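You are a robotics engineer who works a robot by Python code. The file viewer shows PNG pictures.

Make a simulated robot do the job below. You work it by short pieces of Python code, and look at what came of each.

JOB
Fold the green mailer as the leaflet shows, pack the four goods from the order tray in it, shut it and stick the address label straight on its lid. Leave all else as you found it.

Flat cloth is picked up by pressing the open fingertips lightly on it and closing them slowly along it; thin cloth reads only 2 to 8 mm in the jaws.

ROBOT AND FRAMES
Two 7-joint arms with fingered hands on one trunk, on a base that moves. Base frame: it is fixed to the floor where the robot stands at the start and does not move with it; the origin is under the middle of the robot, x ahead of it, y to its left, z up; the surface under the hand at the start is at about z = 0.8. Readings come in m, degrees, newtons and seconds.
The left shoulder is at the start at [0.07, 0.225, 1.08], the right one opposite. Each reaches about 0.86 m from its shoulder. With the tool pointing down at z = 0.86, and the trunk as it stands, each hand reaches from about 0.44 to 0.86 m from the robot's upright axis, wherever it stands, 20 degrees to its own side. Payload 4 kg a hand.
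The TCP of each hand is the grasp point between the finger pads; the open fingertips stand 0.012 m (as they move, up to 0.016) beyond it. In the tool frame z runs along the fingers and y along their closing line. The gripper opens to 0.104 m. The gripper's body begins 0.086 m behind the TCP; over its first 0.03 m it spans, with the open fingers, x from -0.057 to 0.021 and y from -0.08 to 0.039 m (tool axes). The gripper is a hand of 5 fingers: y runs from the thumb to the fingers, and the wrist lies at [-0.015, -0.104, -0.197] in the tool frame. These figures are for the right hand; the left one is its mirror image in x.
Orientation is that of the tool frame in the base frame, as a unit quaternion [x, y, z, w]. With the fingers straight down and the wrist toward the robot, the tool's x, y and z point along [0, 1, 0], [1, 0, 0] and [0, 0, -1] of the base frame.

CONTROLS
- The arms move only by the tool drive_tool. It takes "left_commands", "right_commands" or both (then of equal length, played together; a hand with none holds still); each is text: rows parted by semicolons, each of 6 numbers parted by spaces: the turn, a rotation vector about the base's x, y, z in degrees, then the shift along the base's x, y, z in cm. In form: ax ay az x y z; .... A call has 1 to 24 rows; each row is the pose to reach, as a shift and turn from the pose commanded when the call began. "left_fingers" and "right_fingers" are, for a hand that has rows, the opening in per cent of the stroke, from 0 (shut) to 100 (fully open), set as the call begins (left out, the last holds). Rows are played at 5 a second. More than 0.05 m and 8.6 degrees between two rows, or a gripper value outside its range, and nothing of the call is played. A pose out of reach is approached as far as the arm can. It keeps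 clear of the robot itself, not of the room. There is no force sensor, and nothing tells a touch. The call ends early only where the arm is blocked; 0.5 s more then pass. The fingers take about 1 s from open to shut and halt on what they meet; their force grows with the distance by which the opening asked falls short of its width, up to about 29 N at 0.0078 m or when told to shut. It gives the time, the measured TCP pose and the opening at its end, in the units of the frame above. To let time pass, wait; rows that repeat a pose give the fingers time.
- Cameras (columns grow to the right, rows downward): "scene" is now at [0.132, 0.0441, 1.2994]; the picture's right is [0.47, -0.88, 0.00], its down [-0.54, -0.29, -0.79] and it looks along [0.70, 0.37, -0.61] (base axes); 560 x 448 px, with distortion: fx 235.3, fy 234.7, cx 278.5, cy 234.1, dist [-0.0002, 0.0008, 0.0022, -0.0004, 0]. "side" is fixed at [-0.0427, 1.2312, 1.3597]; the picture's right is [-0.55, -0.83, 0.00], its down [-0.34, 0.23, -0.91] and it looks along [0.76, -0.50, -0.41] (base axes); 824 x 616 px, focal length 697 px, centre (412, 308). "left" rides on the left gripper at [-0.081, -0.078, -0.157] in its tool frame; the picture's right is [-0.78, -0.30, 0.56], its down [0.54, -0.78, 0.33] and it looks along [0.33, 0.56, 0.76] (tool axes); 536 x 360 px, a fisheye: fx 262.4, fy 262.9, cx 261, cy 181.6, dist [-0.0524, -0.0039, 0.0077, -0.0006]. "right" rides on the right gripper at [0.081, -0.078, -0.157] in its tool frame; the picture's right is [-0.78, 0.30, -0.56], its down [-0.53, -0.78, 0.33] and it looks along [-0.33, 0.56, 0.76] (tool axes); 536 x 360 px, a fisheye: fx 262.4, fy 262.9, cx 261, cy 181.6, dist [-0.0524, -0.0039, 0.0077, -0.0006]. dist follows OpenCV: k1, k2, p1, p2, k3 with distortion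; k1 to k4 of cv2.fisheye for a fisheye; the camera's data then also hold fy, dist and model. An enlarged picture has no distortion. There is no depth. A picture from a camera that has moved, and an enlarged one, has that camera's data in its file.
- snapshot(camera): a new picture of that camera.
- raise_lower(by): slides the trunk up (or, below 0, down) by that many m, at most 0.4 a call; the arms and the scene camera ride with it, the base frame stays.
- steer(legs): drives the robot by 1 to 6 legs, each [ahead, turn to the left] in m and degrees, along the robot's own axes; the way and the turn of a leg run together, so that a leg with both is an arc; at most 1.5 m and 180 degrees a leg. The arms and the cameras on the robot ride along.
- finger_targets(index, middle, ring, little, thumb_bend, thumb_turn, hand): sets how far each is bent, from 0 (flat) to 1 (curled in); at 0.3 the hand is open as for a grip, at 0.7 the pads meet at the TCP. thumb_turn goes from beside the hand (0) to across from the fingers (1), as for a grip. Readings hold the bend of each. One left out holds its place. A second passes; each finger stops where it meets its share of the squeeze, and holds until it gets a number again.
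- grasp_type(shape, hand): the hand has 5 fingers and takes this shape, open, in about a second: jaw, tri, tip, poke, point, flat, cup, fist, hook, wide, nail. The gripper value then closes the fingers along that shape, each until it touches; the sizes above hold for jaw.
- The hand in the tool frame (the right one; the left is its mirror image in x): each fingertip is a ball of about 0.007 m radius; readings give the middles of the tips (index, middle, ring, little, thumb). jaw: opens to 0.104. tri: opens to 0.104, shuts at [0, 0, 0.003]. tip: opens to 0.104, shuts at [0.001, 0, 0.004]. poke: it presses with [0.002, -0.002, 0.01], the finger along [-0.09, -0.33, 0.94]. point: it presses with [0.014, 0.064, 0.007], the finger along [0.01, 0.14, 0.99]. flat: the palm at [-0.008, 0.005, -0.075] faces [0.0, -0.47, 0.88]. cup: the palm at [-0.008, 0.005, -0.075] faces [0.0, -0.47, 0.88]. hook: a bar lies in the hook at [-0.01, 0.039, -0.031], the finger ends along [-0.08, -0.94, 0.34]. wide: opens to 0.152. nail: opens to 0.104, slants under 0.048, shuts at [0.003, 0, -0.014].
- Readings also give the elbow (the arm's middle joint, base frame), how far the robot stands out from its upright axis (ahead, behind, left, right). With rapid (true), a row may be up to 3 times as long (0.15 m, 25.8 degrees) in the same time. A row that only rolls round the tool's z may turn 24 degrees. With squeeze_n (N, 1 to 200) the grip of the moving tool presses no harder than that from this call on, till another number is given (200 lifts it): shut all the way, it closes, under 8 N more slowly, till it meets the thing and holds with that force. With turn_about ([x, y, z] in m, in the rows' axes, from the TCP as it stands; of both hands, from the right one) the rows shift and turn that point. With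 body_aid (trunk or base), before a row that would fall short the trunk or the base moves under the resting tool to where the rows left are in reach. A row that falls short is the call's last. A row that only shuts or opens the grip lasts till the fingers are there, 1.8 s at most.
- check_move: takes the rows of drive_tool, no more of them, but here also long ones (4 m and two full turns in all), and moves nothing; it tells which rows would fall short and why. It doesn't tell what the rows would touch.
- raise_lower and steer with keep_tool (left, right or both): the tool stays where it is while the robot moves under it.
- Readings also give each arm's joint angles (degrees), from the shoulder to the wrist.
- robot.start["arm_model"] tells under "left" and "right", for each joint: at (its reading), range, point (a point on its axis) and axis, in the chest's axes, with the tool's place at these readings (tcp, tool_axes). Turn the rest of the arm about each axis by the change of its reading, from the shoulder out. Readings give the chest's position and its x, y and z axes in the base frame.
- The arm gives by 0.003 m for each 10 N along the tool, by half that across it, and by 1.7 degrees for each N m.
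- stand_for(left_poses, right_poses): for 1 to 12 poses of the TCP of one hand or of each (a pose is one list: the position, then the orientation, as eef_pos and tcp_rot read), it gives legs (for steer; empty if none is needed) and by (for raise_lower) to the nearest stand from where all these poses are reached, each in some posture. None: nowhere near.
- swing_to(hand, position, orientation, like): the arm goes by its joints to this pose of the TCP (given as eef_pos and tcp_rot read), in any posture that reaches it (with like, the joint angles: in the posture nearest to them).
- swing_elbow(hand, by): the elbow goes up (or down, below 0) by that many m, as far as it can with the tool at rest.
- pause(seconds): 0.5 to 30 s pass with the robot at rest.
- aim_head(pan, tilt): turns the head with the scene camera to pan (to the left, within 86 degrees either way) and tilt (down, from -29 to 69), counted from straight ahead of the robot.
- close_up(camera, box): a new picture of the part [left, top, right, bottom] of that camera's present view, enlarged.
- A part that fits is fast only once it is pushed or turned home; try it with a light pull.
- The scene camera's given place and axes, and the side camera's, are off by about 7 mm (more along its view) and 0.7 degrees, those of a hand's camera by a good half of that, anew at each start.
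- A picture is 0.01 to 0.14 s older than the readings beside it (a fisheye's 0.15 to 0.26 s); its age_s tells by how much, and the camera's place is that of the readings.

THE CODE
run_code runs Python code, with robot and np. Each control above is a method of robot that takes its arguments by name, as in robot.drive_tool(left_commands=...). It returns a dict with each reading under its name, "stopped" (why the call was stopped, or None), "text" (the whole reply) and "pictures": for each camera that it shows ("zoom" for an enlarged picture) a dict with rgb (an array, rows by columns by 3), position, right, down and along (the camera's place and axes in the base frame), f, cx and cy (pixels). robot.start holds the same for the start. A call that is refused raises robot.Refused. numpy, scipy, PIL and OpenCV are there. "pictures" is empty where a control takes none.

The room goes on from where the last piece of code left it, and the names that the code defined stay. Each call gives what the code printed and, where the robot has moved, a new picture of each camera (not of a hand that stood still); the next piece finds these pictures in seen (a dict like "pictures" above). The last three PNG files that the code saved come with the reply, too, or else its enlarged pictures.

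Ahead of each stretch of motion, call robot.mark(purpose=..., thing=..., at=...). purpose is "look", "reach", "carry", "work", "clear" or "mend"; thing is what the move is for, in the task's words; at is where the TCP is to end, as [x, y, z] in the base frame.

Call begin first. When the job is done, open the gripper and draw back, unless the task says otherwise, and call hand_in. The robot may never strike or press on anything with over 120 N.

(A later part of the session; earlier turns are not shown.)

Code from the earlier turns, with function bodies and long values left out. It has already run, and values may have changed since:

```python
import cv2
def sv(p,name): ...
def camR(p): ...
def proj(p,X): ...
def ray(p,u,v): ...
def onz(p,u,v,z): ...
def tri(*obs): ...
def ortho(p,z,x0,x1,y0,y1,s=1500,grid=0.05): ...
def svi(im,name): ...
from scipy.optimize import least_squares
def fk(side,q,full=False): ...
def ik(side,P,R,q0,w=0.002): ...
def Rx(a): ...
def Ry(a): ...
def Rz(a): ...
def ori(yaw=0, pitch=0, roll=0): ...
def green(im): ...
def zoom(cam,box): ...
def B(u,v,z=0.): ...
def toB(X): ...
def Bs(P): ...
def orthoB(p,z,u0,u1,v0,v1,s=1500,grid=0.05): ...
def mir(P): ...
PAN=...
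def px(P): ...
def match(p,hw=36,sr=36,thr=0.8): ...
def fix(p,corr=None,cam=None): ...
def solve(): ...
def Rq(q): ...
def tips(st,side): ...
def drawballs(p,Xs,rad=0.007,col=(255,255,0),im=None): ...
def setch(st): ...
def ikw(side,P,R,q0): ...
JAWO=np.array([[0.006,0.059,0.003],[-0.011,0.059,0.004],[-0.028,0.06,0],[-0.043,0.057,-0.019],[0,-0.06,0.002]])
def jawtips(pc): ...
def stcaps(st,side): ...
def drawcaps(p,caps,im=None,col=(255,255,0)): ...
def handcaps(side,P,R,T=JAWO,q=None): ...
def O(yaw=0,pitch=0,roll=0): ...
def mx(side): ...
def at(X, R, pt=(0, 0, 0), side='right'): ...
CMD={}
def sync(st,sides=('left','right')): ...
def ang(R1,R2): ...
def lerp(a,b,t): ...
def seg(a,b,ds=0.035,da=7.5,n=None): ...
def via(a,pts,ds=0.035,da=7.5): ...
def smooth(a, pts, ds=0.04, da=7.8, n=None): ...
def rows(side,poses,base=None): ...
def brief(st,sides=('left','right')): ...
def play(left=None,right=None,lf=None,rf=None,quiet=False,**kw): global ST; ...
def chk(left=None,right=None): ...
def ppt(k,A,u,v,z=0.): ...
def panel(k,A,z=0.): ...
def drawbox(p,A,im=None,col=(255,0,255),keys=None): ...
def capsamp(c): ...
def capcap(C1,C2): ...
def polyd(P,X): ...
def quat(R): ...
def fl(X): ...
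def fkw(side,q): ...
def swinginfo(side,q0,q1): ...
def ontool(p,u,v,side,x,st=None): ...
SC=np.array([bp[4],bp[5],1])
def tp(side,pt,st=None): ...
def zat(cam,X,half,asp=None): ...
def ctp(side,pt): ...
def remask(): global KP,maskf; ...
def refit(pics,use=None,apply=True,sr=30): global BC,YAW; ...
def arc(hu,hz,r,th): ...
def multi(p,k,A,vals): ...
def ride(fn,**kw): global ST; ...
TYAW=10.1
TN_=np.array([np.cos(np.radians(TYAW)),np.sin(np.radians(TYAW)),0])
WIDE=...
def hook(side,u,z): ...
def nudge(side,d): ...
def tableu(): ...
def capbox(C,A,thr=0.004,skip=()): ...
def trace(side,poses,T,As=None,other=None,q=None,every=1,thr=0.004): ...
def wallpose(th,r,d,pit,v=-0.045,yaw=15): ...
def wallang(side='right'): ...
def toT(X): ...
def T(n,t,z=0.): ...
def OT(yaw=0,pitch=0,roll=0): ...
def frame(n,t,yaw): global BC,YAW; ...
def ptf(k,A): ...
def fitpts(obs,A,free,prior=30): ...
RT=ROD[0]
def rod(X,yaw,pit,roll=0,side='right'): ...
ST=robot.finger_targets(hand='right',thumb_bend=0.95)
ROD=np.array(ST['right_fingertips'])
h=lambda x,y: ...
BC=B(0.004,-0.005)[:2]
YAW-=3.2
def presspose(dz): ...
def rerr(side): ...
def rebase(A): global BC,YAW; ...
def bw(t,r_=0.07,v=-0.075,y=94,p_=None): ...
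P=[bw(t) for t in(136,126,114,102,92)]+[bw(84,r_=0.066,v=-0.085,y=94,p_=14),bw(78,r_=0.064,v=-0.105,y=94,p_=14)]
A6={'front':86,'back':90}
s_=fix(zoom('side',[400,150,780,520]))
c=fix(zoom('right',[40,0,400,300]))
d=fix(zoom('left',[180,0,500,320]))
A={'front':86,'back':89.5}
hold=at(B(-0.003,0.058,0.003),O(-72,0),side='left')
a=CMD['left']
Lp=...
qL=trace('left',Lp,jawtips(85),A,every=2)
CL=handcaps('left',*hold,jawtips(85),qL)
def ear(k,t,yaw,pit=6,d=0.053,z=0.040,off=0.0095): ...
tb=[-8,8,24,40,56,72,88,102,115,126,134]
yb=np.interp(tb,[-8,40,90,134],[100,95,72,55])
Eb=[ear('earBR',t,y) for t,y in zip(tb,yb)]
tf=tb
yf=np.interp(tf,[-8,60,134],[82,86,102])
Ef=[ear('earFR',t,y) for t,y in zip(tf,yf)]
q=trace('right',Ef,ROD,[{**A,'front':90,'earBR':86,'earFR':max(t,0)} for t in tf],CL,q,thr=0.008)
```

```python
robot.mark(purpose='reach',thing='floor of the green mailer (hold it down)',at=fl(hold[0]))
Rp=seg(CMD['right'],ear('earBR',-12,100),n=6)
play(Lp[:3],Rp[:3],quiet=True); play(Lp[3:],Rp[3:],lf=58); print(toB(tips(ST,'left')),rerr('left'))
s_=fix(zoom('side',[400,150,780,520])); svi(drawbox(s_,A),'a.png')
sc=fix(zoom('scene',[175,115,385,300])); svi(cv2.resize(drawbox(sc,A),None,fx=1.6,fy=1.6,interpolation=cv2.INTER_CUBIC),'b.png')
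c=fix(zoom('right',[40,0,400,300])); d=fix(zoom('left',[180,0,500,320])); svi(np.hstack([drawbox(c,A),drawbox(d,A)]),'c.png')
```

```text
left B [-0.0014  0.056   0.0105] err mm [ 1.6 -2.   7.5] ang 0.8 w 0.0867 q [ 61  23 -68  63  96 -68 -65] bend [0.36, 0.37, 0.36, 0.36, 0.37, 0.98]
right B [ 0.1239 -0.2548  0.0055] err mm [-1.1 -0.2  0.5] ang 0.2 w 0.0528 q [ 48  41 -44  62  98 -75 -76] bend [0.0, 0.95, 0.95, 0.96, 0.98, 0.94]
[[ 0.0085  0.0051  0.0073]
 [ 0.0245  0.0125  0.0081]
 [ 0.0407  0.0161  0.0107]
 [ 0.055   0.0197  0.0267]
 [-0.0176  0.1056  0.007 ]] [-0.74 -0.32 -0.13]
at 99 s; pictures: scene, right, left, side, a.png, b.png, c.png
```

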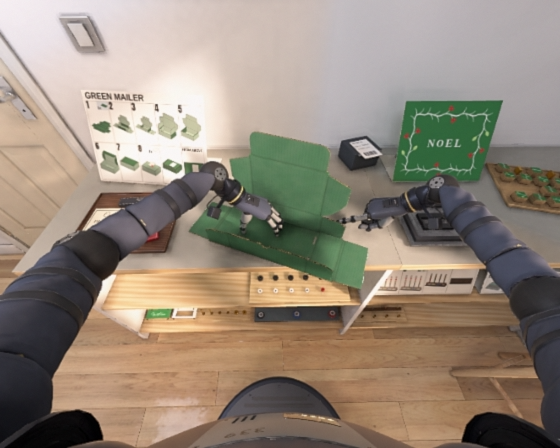

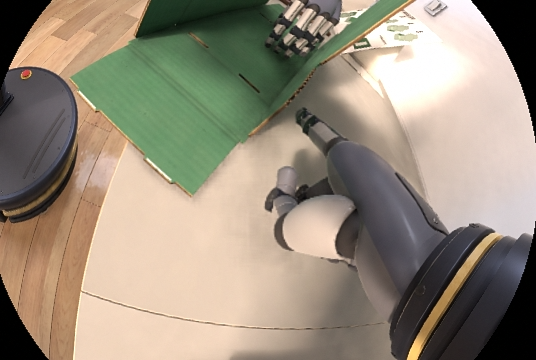

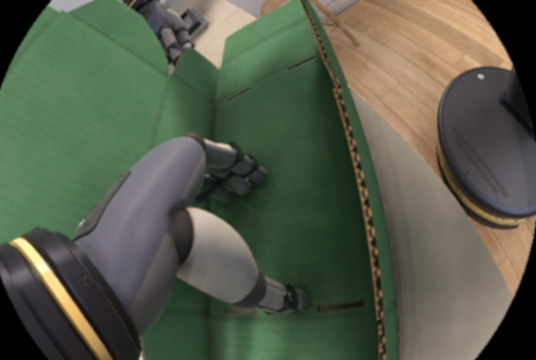

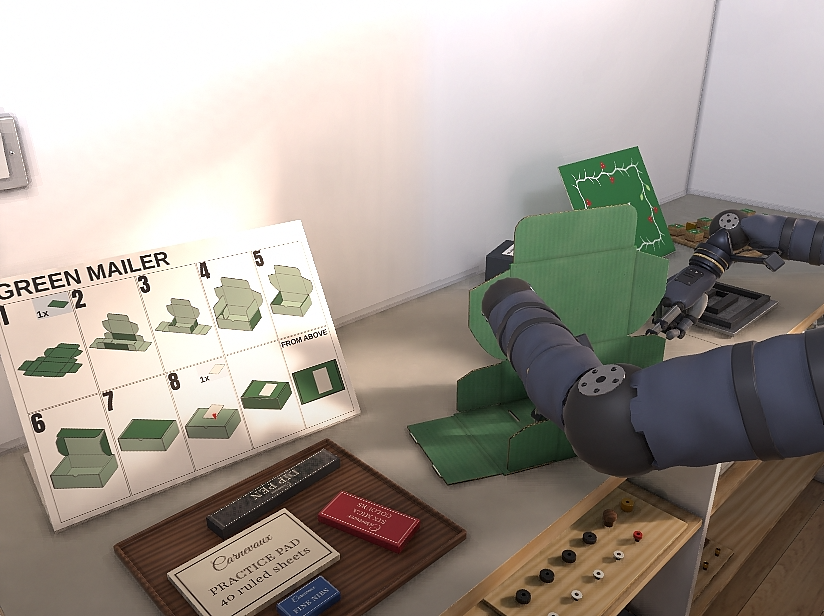

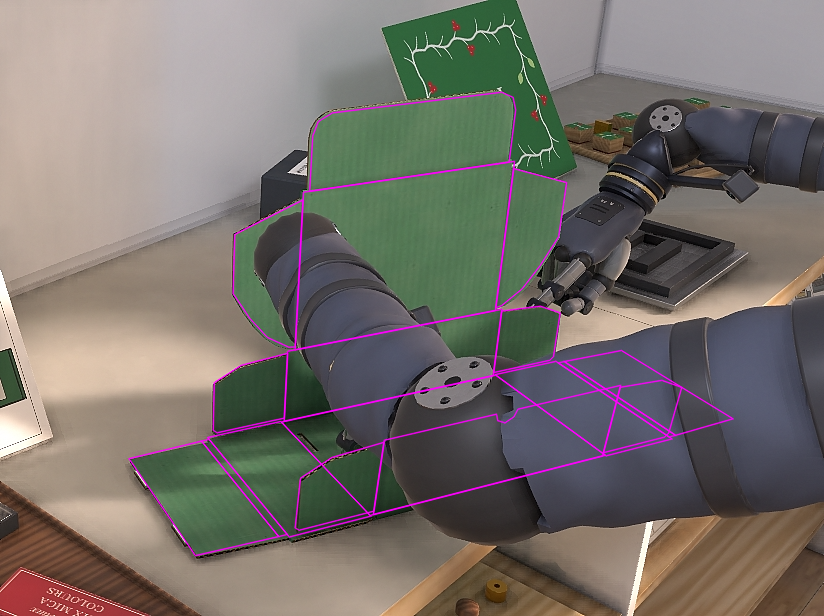

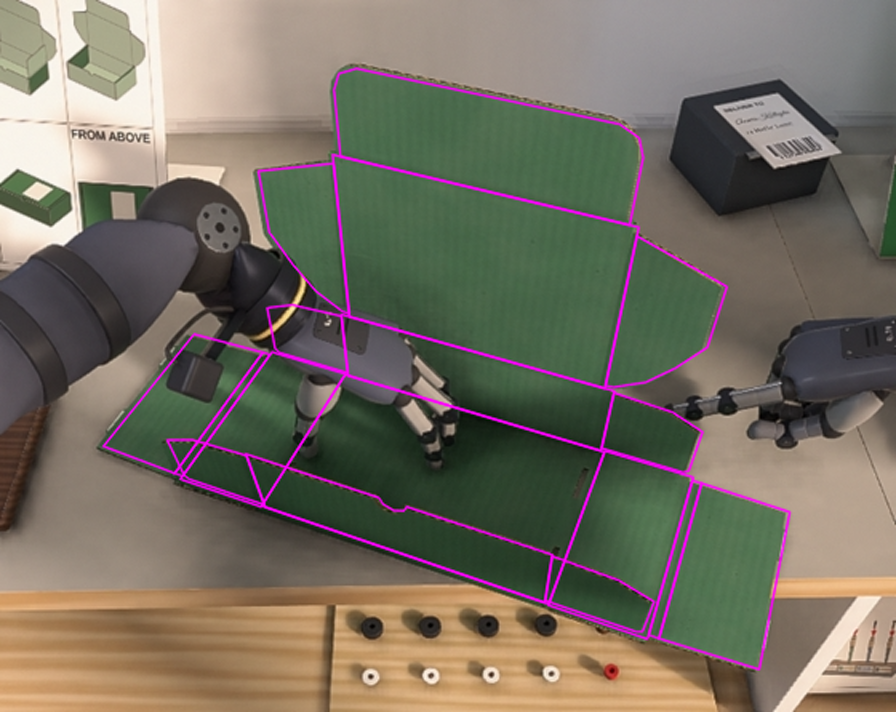

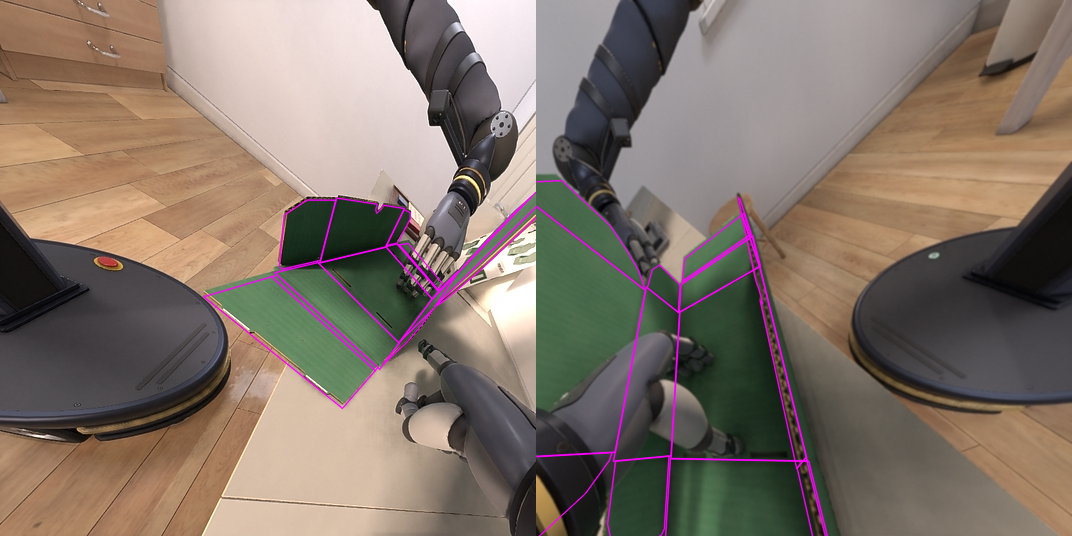

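```python
robot.mark(purpose='work',thing='back right ear of the green mailer',at=fl(Eb[-1][0]))
play(right=via(CMD['right'],Eb[1:],ds=0.03,da=8)); print(ST['right_fingertips'][0],tp('right',RT))
d=zat('left',B(0.04,-0.1,0.04),60); c=zat('right',B(0.04,-0.1,0.04),90)
svi(np.hstack([multi(c,'earBR',A,[110,120,130,140]),multi(d,'earBR',A,[110,120,130,140])]),'a.png')
sc=zat('scene',B(0.02,-0.1,0.04),40); svi(multi(sc,'earBR',A,[110,120,130,140]),'b.png')
```

```text
right B [-0.01   -0.173   0.0045] err mm [ 1.4 -4.  -0.5] ang 1.4 w 0.0581 q [ 24  46 -44 115  37 -55  20] bend [0.0, 0.95, 0.95, 0.96, 0.92, 0.94]
[0.0115, 0.1014, -0.0309] [ 0.0351 -0.0911  0.0401]
at 102 s; pictures: scene, right, side, a.png, b.png
```

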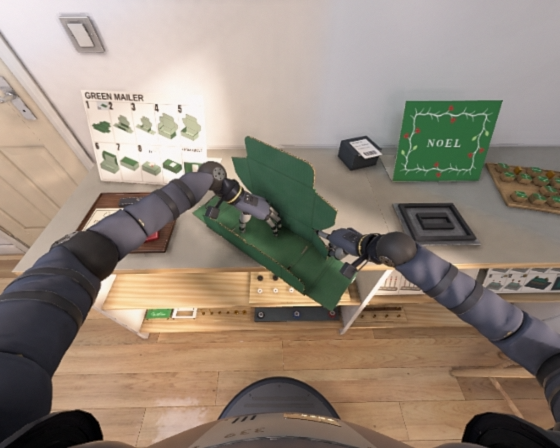

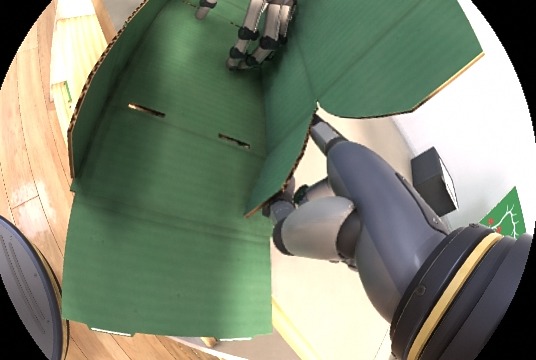

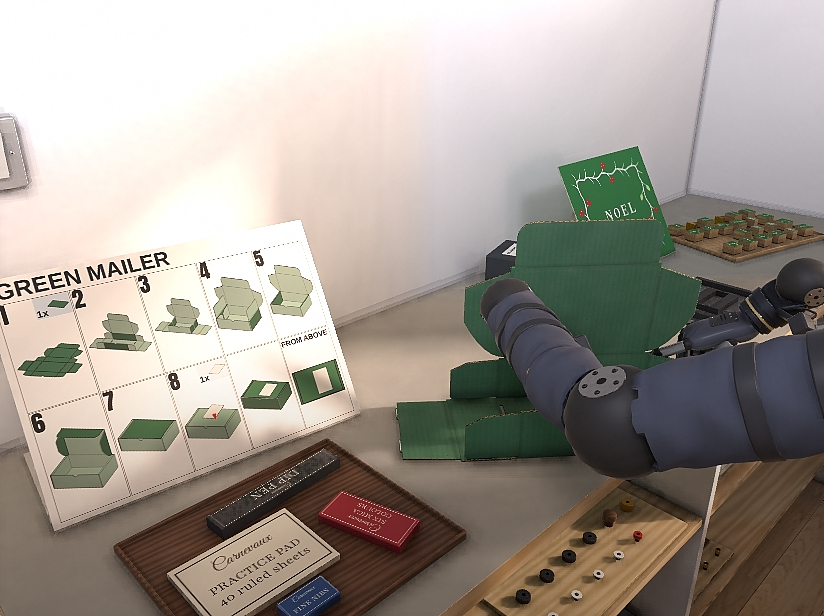

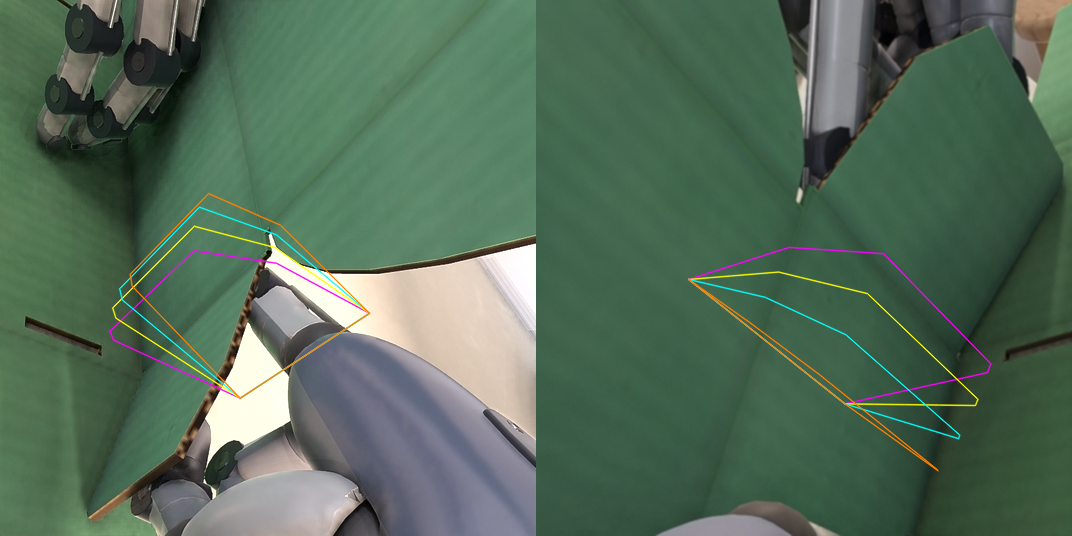

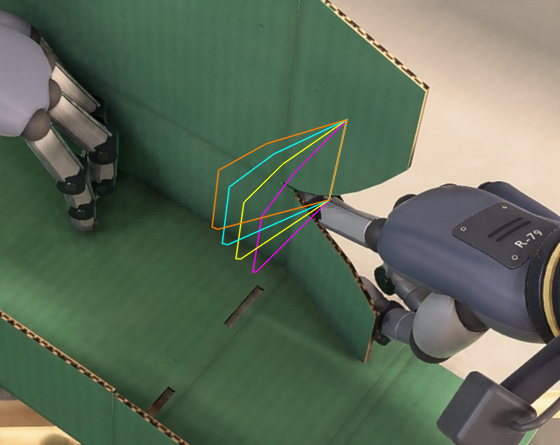

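```python
brief(ST); print(toB(tips(ST,'left')))
sc=fix(zoom('scene',[180,125,400,315])); svi(cv2.resize(sc['rgb'],None,fx=2,fy=2,interpolation=cv2.INTER_CUBIC),'a.png')
s_=fix(zoom('side',[385,200,745,480])); svi(s_['rgb'],'b.png')
```

```text
left B [-0.0029  0.059   0.0106] err mm [0.1 1.  7.6] ang 1.1 w 0.0869 q [ 61  23 -68  63  96 -68 -66] bend [0.36, 0.36, 0.36, 0.41, 0.37, 0.98]
right B [-0.01   -0.173   0.0045] err mm [ 1.4 -4.  -0.5] ang 1.4 w 0.0581 q [ 24  46 -44 115  37 -55  20] bend [0.0, 0.95, 0.95, 0.96, 0.92, 0.94]
[[ 0.0068  0.0081  0.0076]
 [ 0.0243  0.0138  0.0077]
 [ 0.039   0.019   0.011 ]
 [ 0.051   0.0255  0.0263]
 [-0.0189  0.1087  0.0069]]
at 102 s; pictures: a.png, b.png
```

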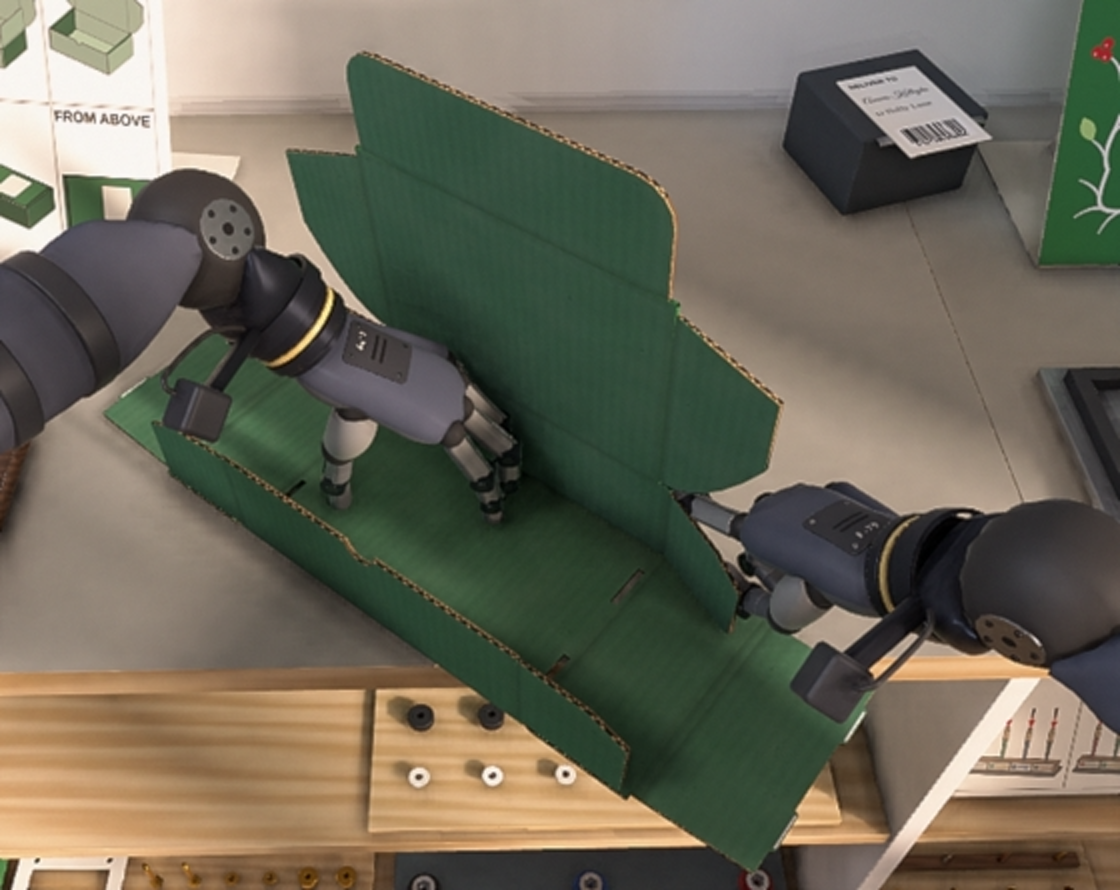

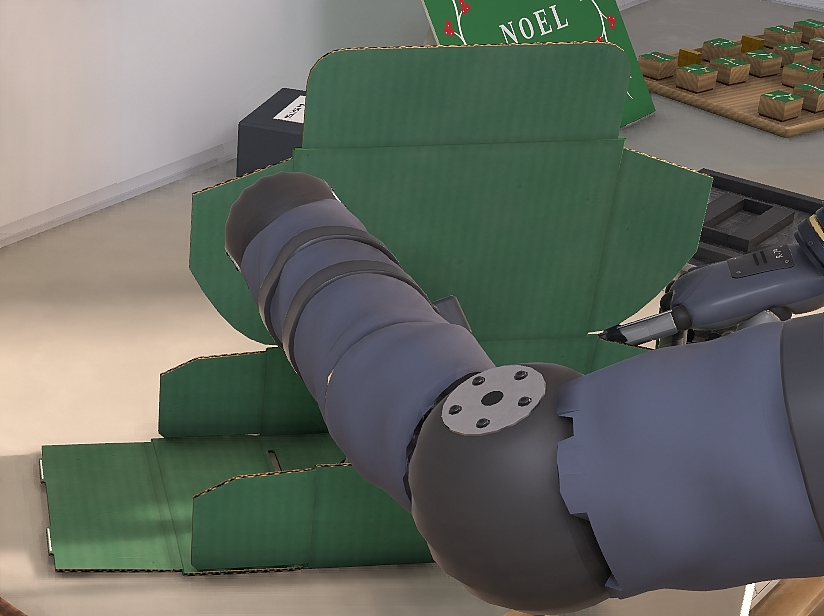

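```python
obs=[(sc,'inL',-.072,.271,*h(104,413)),(sc,'inR',-.072,-.271,*h(757,870)),(sc,'lid',.301,.1085,*h(356,147)),(sc,'lid',.301,-.1085,*h(679,304)),(sc,'dustR',.272,-.172,*h(783,403)),(sc,'dustL',.272,.172,*h(287,151)),(sc,'earFL',-.133,.188,*h(152,423)),(sc,'earFR',-.133,-.188,*h(629,750)),(sc,'floor',.0405,-.1125,*h(626,587)),(sc,'earBR',.083,-.188,*h(729,630)),(sc,'outR',-.078,-.193,*h(626,798)),(sc,'lid',.15,-.1085,*h(662,484)),
(s_,'inL',.072,.271,42,447),(s_,'inL',-.072,.271,56,571),(s_,'lid',.301,.1085,293,150),(s_,'dustL',.272,.172,192,194),(s_,'dustR',.272,-.172,713,178),(s_,'earFL',-.133,.188,194,497),(s_,'earBL',.133,.188,160,374),(s_,'lid',.301,-.1085,625,139)]
A7=fitpts(obs,{'front':87,'back':90,'rz':-22,'du':-20,'earBR':20},['du','dv','rz','front','back','lid','earBR'])
th=np.radians(A7['rz']); Rm=np.array([[np.cos(th),-np.sin(th)],[np.sin(th),np.cos(th)]]); print('pivot',np.linalg.solve(np.eye(2)-Rm,np.array([A7['du'],A7['dv']])/1000))
rebase(A7); print(toB(tips(ST,'left')),toB(tips(ST,'right')))
```

```text
res [2.5 2.  0.9 1.9 0.6 0.8 0.5 0.8 2.2 2.1 2.  0.2 1.8 1.6 0.5 0.3 2.3 0.3 0.1 0.9]
{'front': 86.3, 'back': 95.6, 'rz': -16.7, 'du': -14.3, 'earBR': 22.9, 'dv': 25.7, 'lid': -0.0}
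pivot [0.0804 0.0616]
centre n,t [0.0949 0.0256] yaw -39.4
[[ 0.0253 -0.0108  0.0076]
 [ 0.0404 -0.0003  0.0077]
 [ 0.053   0.0089  0.011 ]
 [ 0.0626  0.0185  0.0263]
 [-0.0282  0.0782  0.0069]] [[ 0.0833 -0.0937  0.0467]
 [ 0.0642 -0.2086  0.0514]
 [ 0.0778 -0.2163  0.0565]
 [ 0.0945 -0.2244  0.0602]
 [ 0.0603 -0.163   0.035 ]]
at 102 s; pictures: none, as the robot has not moved
```

```python
old=(BC.copy(),YAW)
def widetips(pc):
    w=0.152*pc/100
    if w<=0.104: return jawtips(w/0.104*100)
    a_=(w-0.104)/0.048; return JAWO+(WIDE-JAWO)*a_+np.array([0,0,0.0025*4*a_*(1-a_)])
W76=widetips(76); print(W76)
HV=-0.043
def wedge(dz,yaw=-6,v=HV,side='left'):
    R=O(yaw,0); zmin=(W76*mx(side)@R.T)[[0,1,4],2].min(); return (B(0.0,v,0.007-zmin+dz),R)
w0=wedge(0.004); a=CMD['left']
Lp=smooth(a,[(a[0]+[0,0,0.03],a[1]),(B(-0.002,0.0,0.04),O(-30,0)),wedge(0.02),w0],ds=0.02,da=6)
piv=B(0,HV); frame_old=(BC.copy(),YAW)
YAW+=19; BC=(piv-B(0,HV)+B(0,0))[:2]; BC=BC+(0.092-toT(B(0,0))[0])*TN_[:2]; newf=(BC.copy(),YAW); print(toT(B(0,0)),YAW-TYAW)
st_=ear('earBR',-14,100); w1=wedge(0.004); w2=wedge(-0.008)
BC,YAW=frame_old[0].copy(),frame_old[1]
ar=CMD['right']; Rp=smooth(ar,[(ar[0]+Rz(YAW)@[0.035,-0.02,0.004],ar[1]),st_],ds=0.02,da=7.5)
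A={'front':86.5,'back':90,'earBR':10}
trace('right',Rp,ROD,A,every=2); trace('left',Lp,W76,A,every=2)
```

```text
[[ 0.006   0.0644  0.0007]
 [-0.0111  0.0646  0.0019]
 [-0.028   0.0648 -0.0016]
 [-0.0435  0.0612 -0.0205]
 [ 0.     -0.0656 -0.0003]]
[0.092  0.0327 0.    ] -20.4
0 [ 25  47 -44 113  40 -54  16]   {'back': ('f0b', 2.7), 'earBR': ('thb', -4.9), 'dustR': ('f0a', 3.4)}
2 [ 31  50 -45 104  61 -50  -8]   {}
4 [ 36  46 -43  89  81 -56 -39]   {}
6 [ 44  40 -43  72  92 -69 -64]   {}
7 [ 48  36 -43  61  94 -75 -75]   {}
0 [ 62  24 -68  65  96 -68 -63]   {'back': ('f3b', -5.4), 'lid': ('f3a', -2.5)}
2 [ 62  28 -69  76  89 -62 -44]   {'back': ('f3b', -7.3), 'lid': ('f3b', -4.5)}
4 [ 60  30 -71  85  79 -57 -24]   {'back': ('f3b', -6.8), 'lid': ('f3b', -3.4)}
6 [ 58  30 -71  92  65 -56  -2]   {'back': ('f3b', -4.4), 'lid': ('f3b', -0.5)}
8 [ 55  28 -71  96  50 -59  18]   {'front': ('thb', 2.7), 'back': ('f2b', -1.2), 'lid': ('f1a', 3.1)}
9 [ 53  27 -71  96  45 -59  22]   {'floor': ('f1b', 3.0), 'front': ('thb', 1.6), 'back': ('f2b', -0.4)}
at 102 s; pictures: none, as the robot has not moved
```

```python
Lp=smooth(a,[(a[0]+Rz(YAW)@[-0.008,0,0.03],a[1]),(B(-0.006,0.0,0.04),O(-30,0)),wedge(0.022)],ds=0.02,da=7)
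robot.mark(purpose='mend',thing='floor of the green mailer (wedged hold)',at=fl(w0[0]))
play([a]+Lp,Rp,quiet=True); 
sc=fix(zoom('scene',[180,125,400,315])); svi(cv2.resize(drawbox(sc,A),None,fx=1.6,fy=1.6,interpolation=cv2.INTER_CUBIC),'a.png')
d=zat('left',B(0.04,-0.13,0.04),80); c=zat('right',B(0.04,-0.13,0.04),90)
svi(np.hstack([multi(c,'earBR',A,[0,10,20]),multi(d,'earBR',A,[0,10,20])]),'b.png'); svi(np.hstack([c['rgb'],d['rgb']]),'c.png'); brief(ST)
```

```text
left B [ 0.0012 -0.0446  0.0305] err mm [ 1.2 -1.6 -0.4] ang 0.5 w 0.0861 q [ 57  28 -73  98  47 -59  24] bend [0.36, 0.36, 0.36, 0.36, 0.38, 0.98]
right B [ 0.1953 -0.1955  0.0052] err mm [-0.4 -0.3  0.2] ang 0.5 w 0.0494 q [ 50  38 -47  62  97 -74 -75] bend [0.01, 0.95, 0.95, 0.95, 0.98, 0.91]
at 105 s; pictures: scene, right, left, side, a.png, b.png, c.png
```

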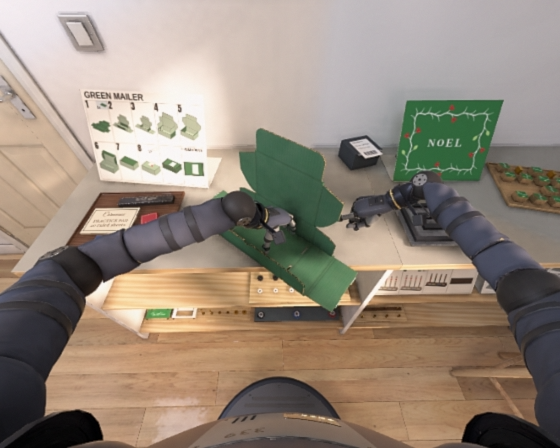

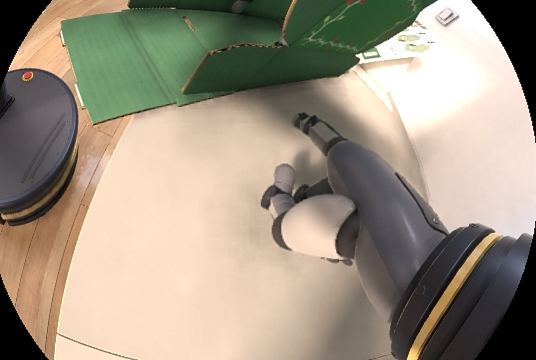

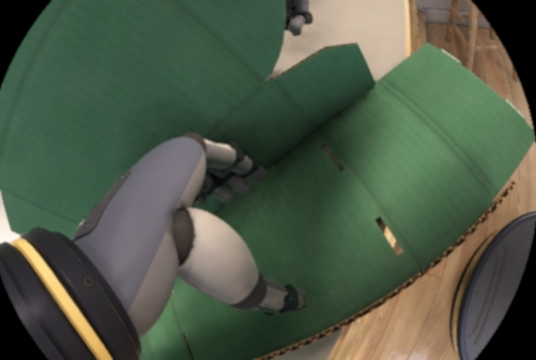

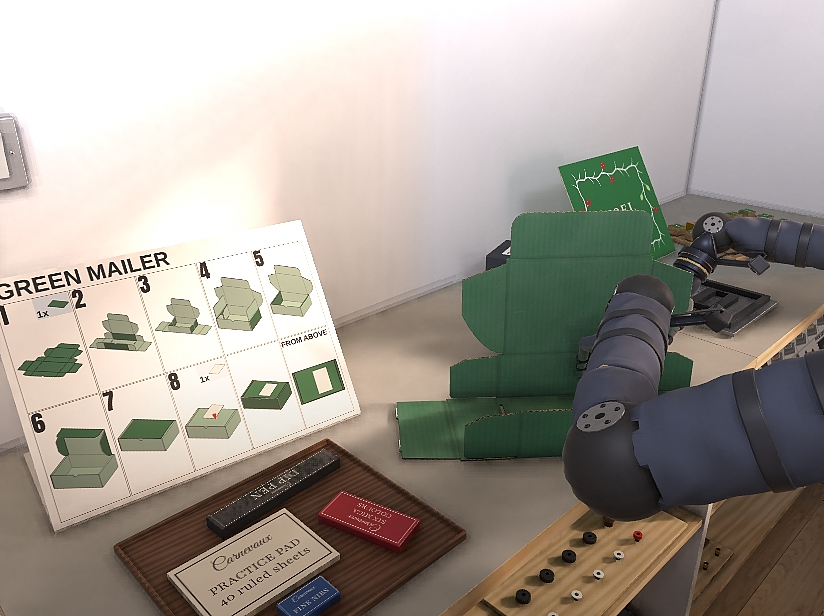

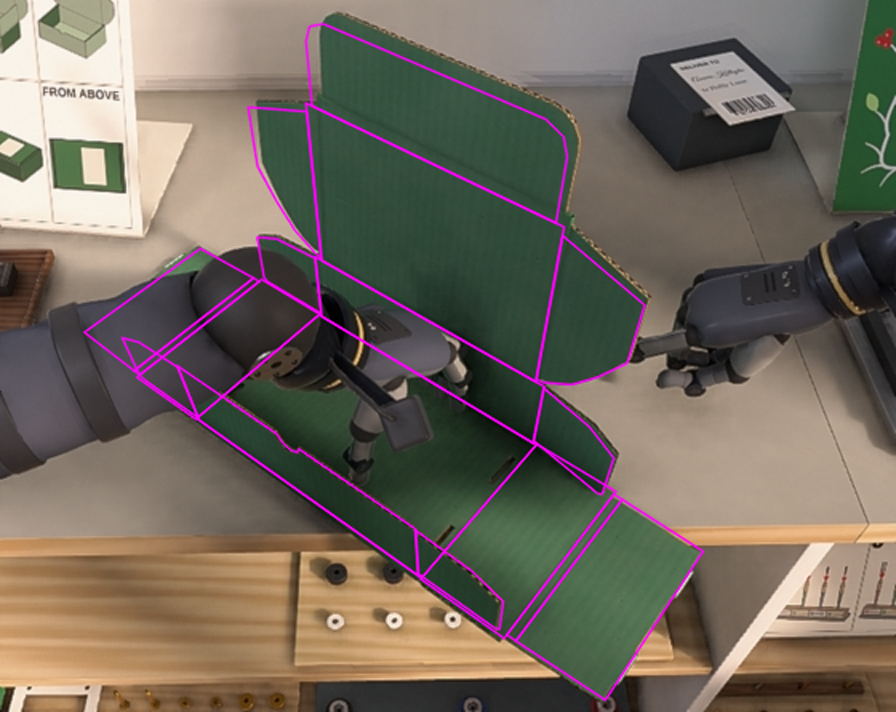

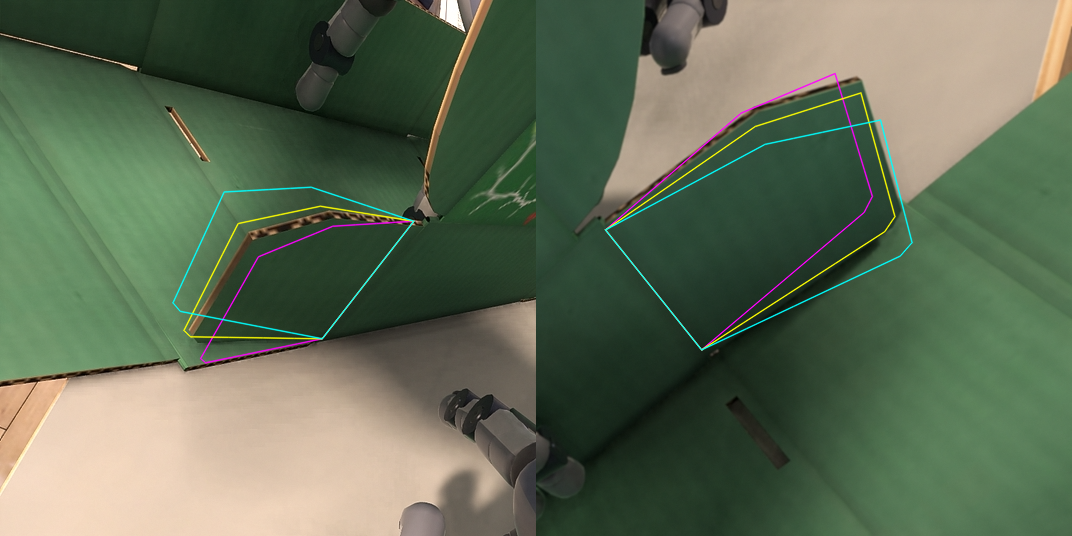

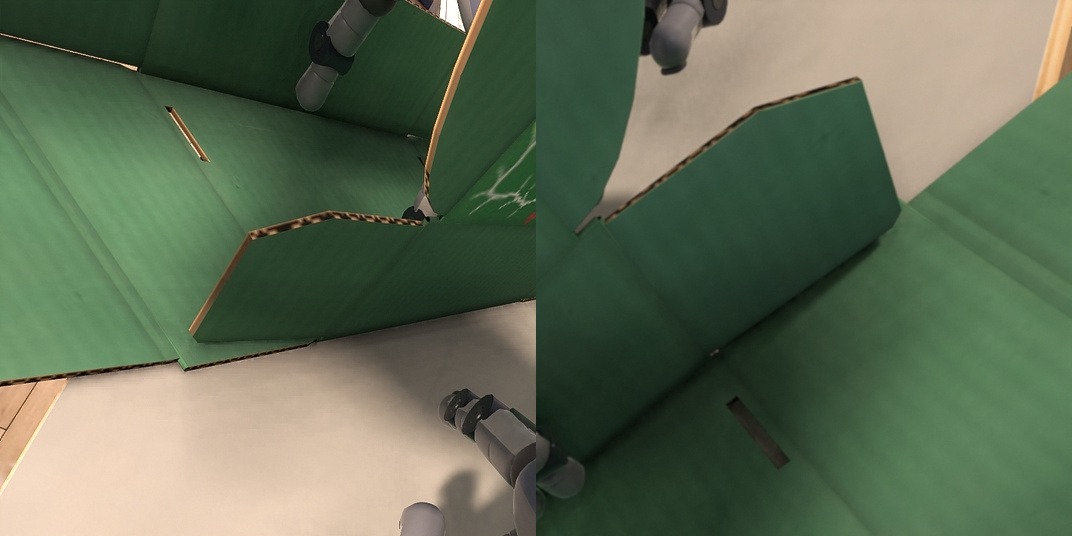

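```python
robot.mark(purpose='mend',thing='green mailer (turn it back)',at=fl(w2[0]))
P=[wedge(0.016),wedge(0.009),wedge(0.004)]+[lerp(w0,w1,t) for t in(.1,.28,.5,.72,.9,1)]
BC,YAW=newf[0].copy(),newf[1]
P+=[wedge(z) for z in(0,-0.004,-0.008)]
play(P,lf=76); print(toB(tips(ST,'left')),rerr('left'))
A={'front':86.5,'back':88,'earBR':9}
sc=fix(zoom('scene',[180,115,400,305])); svi(cv2.resize(drawbox(sc,A),None,fx=1.6,fy=1.6,interpolation=cv2.INTER_CUBIC),'a.png')
c=fix(zoom('right',[40,0,400,300])); d=fix(zoom('left',[200,20,536,356])); svi(np.hstack([drawbox(c,A),drawbox(d,A)]),'b.png')
```

```text
left B [-0.0004 -0.0441  0.0062] err mm [-0.4 -1.1  5.3] ang 1.3 w 0.1151 q [ 52  24 -72  98  29 -66  47] bend [0.27, 0.27, 0.26, 0.24, 0.15, 0.97]
[[ 0.0621 -0.0559  0.0077]
 [ 0.065  -0.0399  0.0082]
 [ 0.067  -0.0234  0.0111]
 [ 0.0657 -0.0075  0.0294]
 [-0.0661 -0.0374  0.0065]] [-0.36 -1.23  0.2 ]
at 108 s; pictures: scene, left, side, a.png, b.png
```

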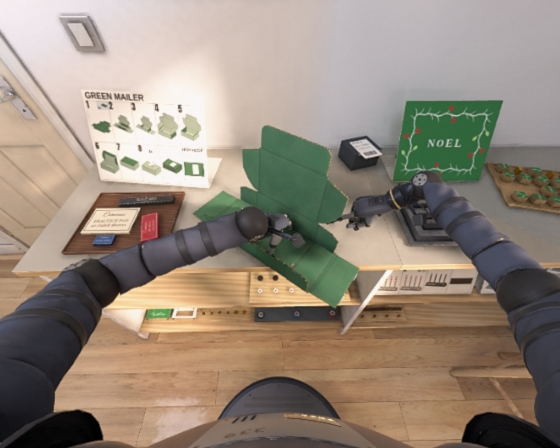

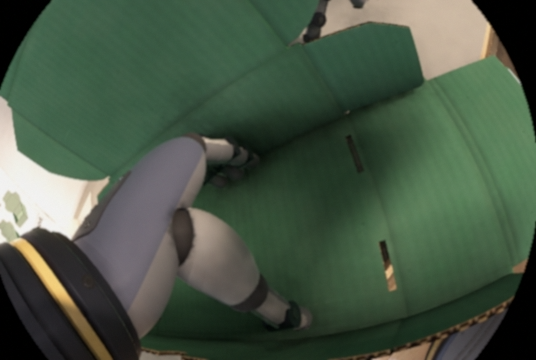

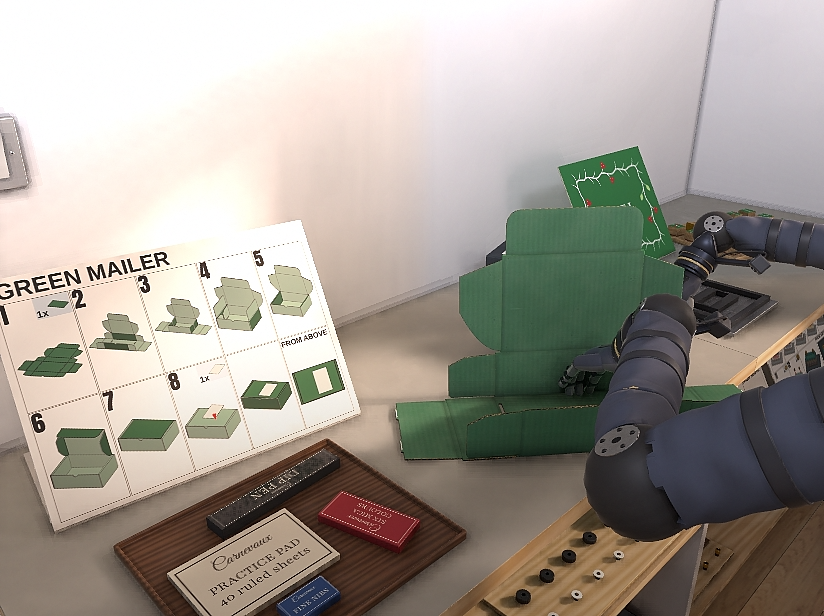

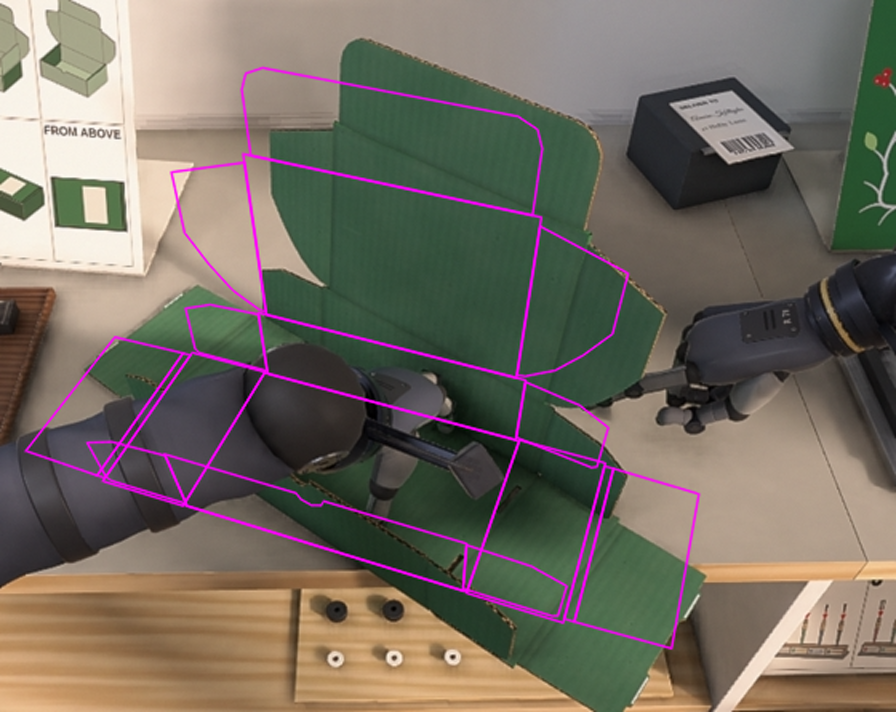

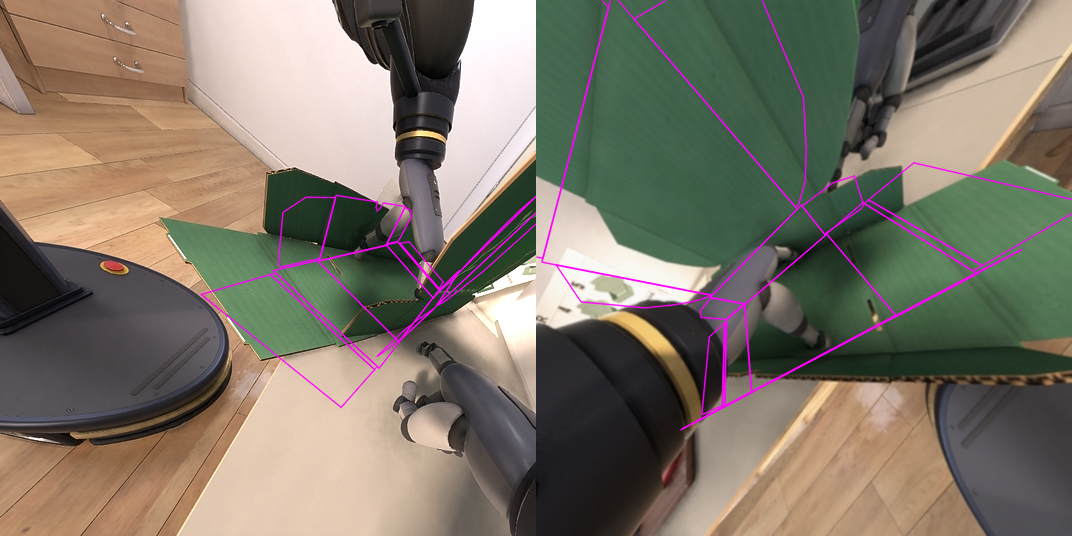

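```python
svi(cv2.resize(sc['rgb'],None,fx=2,fy=2,interpolation=cv2.INTER_CUBIC),'a.png')
s_=fix(zoom('side',[385,190,745,480])); svi(s_['rgb'],'b.png')
```

```text
at 108 s; pictures: a.png, b.png
```

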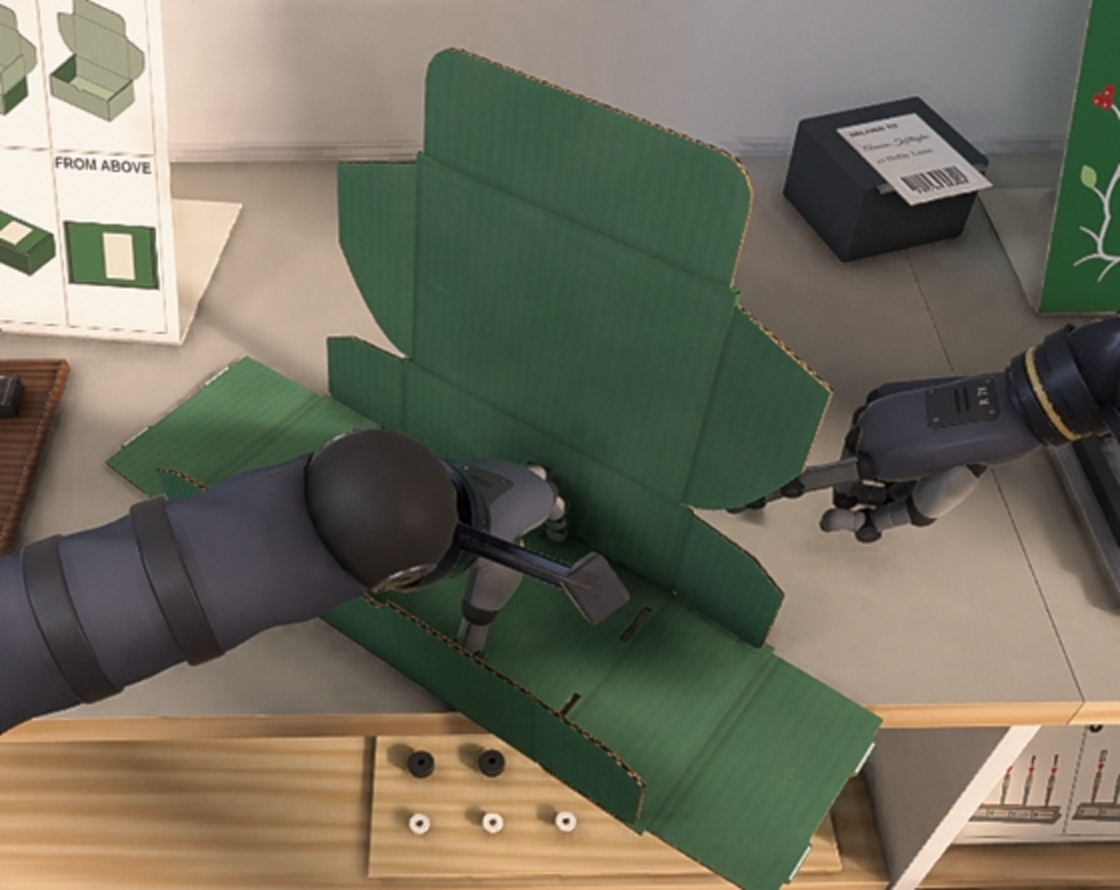

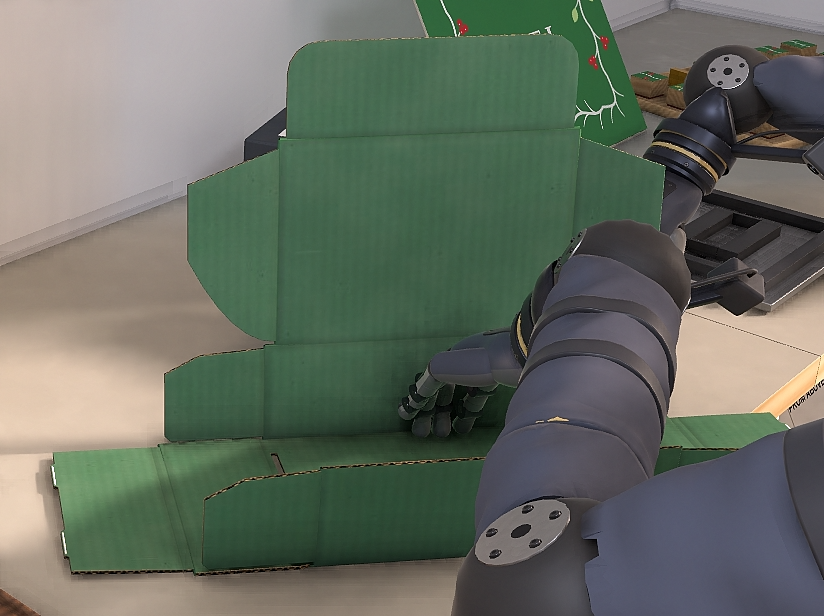

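```python
obs=[(sc,'inL',-.072,.271,*h(107,463)),(sc,'inL',.072,.271,*h(245,357)),(sc,'inR',.072,-.271,*h(882,719)),(sc,'lid',.301,.1085,*h(418,152)),(sc,'lid',.301,-.1085,*h(740,290)),(sc,'dustR',.272,-.172,*h(833,390)),(sc,'dustL',.272,.172,*h(337,165)),(sc,'earFL',-.133,.188,*h(156,468)),(sc,'earFR',-.133,-.188,*h(644,782)),(sc,'floor',.0405,-.1125,*h(636,623)),(sc,'outR',-.078,-.193,*h(640,834)),(sc,'earBL',.133,.188,*h(328,337)),(sc,'earBR',.133,-.188,*h(783,597)),
(s_,'inL',.072,.271,54,454),(s_,'inL',-.072,.271,71,574),(s_,'lid',.301,.1085,279,139),(s_,'dustL',.272,.172,188,184),(s_,'dustR',.272,-.172,664,166),(s_,'earFL',-.133,.188,205,500),(s_,'earBL',.133,.188,165,374),(s_,'lid',.301,-.1085,581,128)]
A7=fitpts(obs,{'front':87,'back':87,'rz':-17,'earBR':9},['du','dv','rz','front','back','lid','earBR']); rebase(A7)
print(toB(tips(ST,'left')),toT(tips(ST,'left')[4]))
from scipy.ndimage import map_coordinates
SKIP={'floor':[0,1,2,3],'front':[8],'back':[1,3],'lid':[0,1,2,3],'tuck':[7]}
def edgesamp(keys):
    out=[]
    for k in keys:
        P=np.array(PAN[k]); n=len(P)
        for i in range(n):
            a_,b_=P[i],P[(i+1)%n]; L=np.linalg.norm(b_-a_)
            if k in('floor','back','lid') or L<0.012: continue
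            if k=='front' and abs(a_[0]+.151)+abs(b_[0]+.151)>1e-6: continue
            if k[:3] in('ear','dus','tuc') and i==n-1: continue
            if k[:3]=='ear' and i==0: continue
            if (k[:3]=='out' or k[:2] in('in','st')) and abs(a_[1]-b_[1])<1e-6 and not(k[:2]=='in' and abs(a_[1])>.26): continue
            if k[:2]=='in' and abs(a_[1])>.26 and abs(b_[1])>.26: ts=np.array([.04,.4,.5,.6,.96])
            else: ts=np.linspace(0.15,0.85,max(2,int(L/0.012)))
            for t in ts: out.append((k,a_+(b_-a_)*t,(b_-a_)/L))
    return out
def occluded(p,X,A,caps,kself):
    o=np.array(p['position']); D=X-o; L=np.linalg.norm(D,axis=1); D=D/L[:,None]; occ=np.zeros(len(X),bool)
    for c_ in caps:
        S=capsamp(c_)-o; t=D@S.T; d2=(S*S).sum(1)[None]-t*t; occ|=((d2<(c_[3]+0.004)**2)&(t<L[:,None]+0.01)&(t>0.03)).any(1)
    ob=toB(o); Db=toB(X)-ob
    for k in PAN:
        R,t=ptf(k,A); ol=(ob-t)@R; dl=Db@R; s=(-0.0015-ol[2])/np.where(abs(dl[:,2])<1e-9,1e-9,dl[:,2]); H=ol[:2]+dl[:,:2]*s[:,None]
        occ|=(s>0)&(s<1-0.008/L)&(polyd(np.array(PAN[k])*SC[:2],H)<0.003)&(np.array(kself)!=k)
    return occ
def autofit(pics,A,free,keys=None,iters=(14,8,4,3),verbose=True):
    A=dict(A); E=edgesamp(keys or list(PAN)); ks=[e[0] for e in E]; caps=stcaps(ST,'left')+stcaps(ST,'right')
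    Pm=np.array([np.r_[e[1],-0.0015] for e in E])*SC; Tm=np.array([np.r_[e[2],0] for e in E]); ka=np.array(ks)
    def pts(a):
        X=np.zeros((len(E),3)); Tt=X.copy()
        for k in set(ks): R,t=ptf(k,a); m=ka==k; X[m]=Pm[m]@R.T+t; Tt[m]=Tm[m]@R.T
        return Bs(X),Bs(X+Tt*0.003)
    F=[]
    for p in pics:
        f=p['rgb'].astype(np.float32)+8; F.append(cv2.GaussianBlur((f[...,1]-f[...,0])/(f[...,1]+f[...,0]),(0,0),1.0))
    x00=np.array([A.get(k,0) for k in free],float)
    for rng in iters:
        X,X2=pts(A); M=[]
        for p,g in zip(pics,F):
            uv=proj(p,X); tv=proj(p,X2)-uv; ln=np.linalg.norm(tv,axis=1); nv=np.stack([-tv[:,1],tv[:,0]],1)/np.maximum(ln,1e-6)[:,None]
            dist=np.linalg.norm(X-p['position'],axis=1); pm=p['f']/dist/1000
            ok=~occluded(p,X,A,caps,ks)&((X-p['position'])@p['along']>0.03)&(uv>6).all(1)&(uv[:,0]<g.shape[1]-6)&(uv[:,1]<g.shape[0]-6)&(ln>0.8*pm)
            I=[];Q=[]
            for i in np.where(ok)[0]:
                s=np.arange(-rng-2,rng+2.01,0.5); q=uv[i]+nv[i]*(s*pm[i])[:,None]; tt=tv[i]/ln[i]*pm[i]
                v=sum(map_coordinates(g,[(q+tt*j)[:,1],(q+tt*j)[:,0]],order=1,mode='nearest') for j in(-3,-1.5,0,1.5,3))/5
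                gr=np.abs(v[4:]-v[:-4]); w_=gr*np.exp(-0.5*(s[2:-2]/rng)**2); j=w_.argmax()
                if gr[j]<0.07: continue
                sg=np.sign(v[j+4]-v[j]); I.append(i); Q.append(uv[i]+nv[i]*pm[i]*(s[j+2]-sg*0.8))
            M.append((p,np.array(I,int),np.array(Q).reshape(-1,2),nv,pm))
        def f(x):
            Xx,_=pts({**A,**dict(zip(free,x))})
            return np.concatenate([((proj(p,Xx[I])-Q)*nv[I]).sum(1)/pm[I] for p,I,Q,nv,pm in M if len(I)]+[(x-x00)/15])
        s=least_squares(f,np.array([A.get(k,0) for k in free],float),loss='cauchy',f_scale=max(1.0,rng/5)); A.update(zip(free,s.x))
    A={k:round(float(v),1) for k,v in A.items()}
    if verbose: print('n',[len(m[1]) for m in M],'med',np.median(abs(s.fun)).round(2),A)
    return A
_=autofit([sc,s_],{'front':84,'back':90,'earBR':9,'du':4,'rz':2},['du','dv','rz','front','back','earBR'])
```

```text
res [1.  3.6 1.8 1.2 2.8 0.6 1.6 1.6 1.7 1.3 1.7 0.8 0.8 2.  0.9 1.5 1.1 1.2 1.  0.5 1.1]
{'front': 87.3, 'back': 83.4, 'rz': -17.7, 'earBR': 7.0, 'du': 10.2, 'dv': -7.8, 'lid': -1.5}
centre n,t [0.0988 0.0218] yaw -38.1
[[ 0.064  -0.03    0.0077]
 [ 0.0619 -0.0139  0.0082]
 [ 0.0589  0.0024  0.0111]
 [ 0.0528  0.0171  0.0294]
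 [-0.0637 -0.0514  0.0065]] [0.017  0.0207 0.0065]
n [107, 99] med 0.67 {'front': 87.6, 'back': 82.2, 'earBR': 6.5, 'du': -0.5, 'rz': 0.1, 'dv': 0.5}
at 108 s; pictures: none, as the robot has not moved
```

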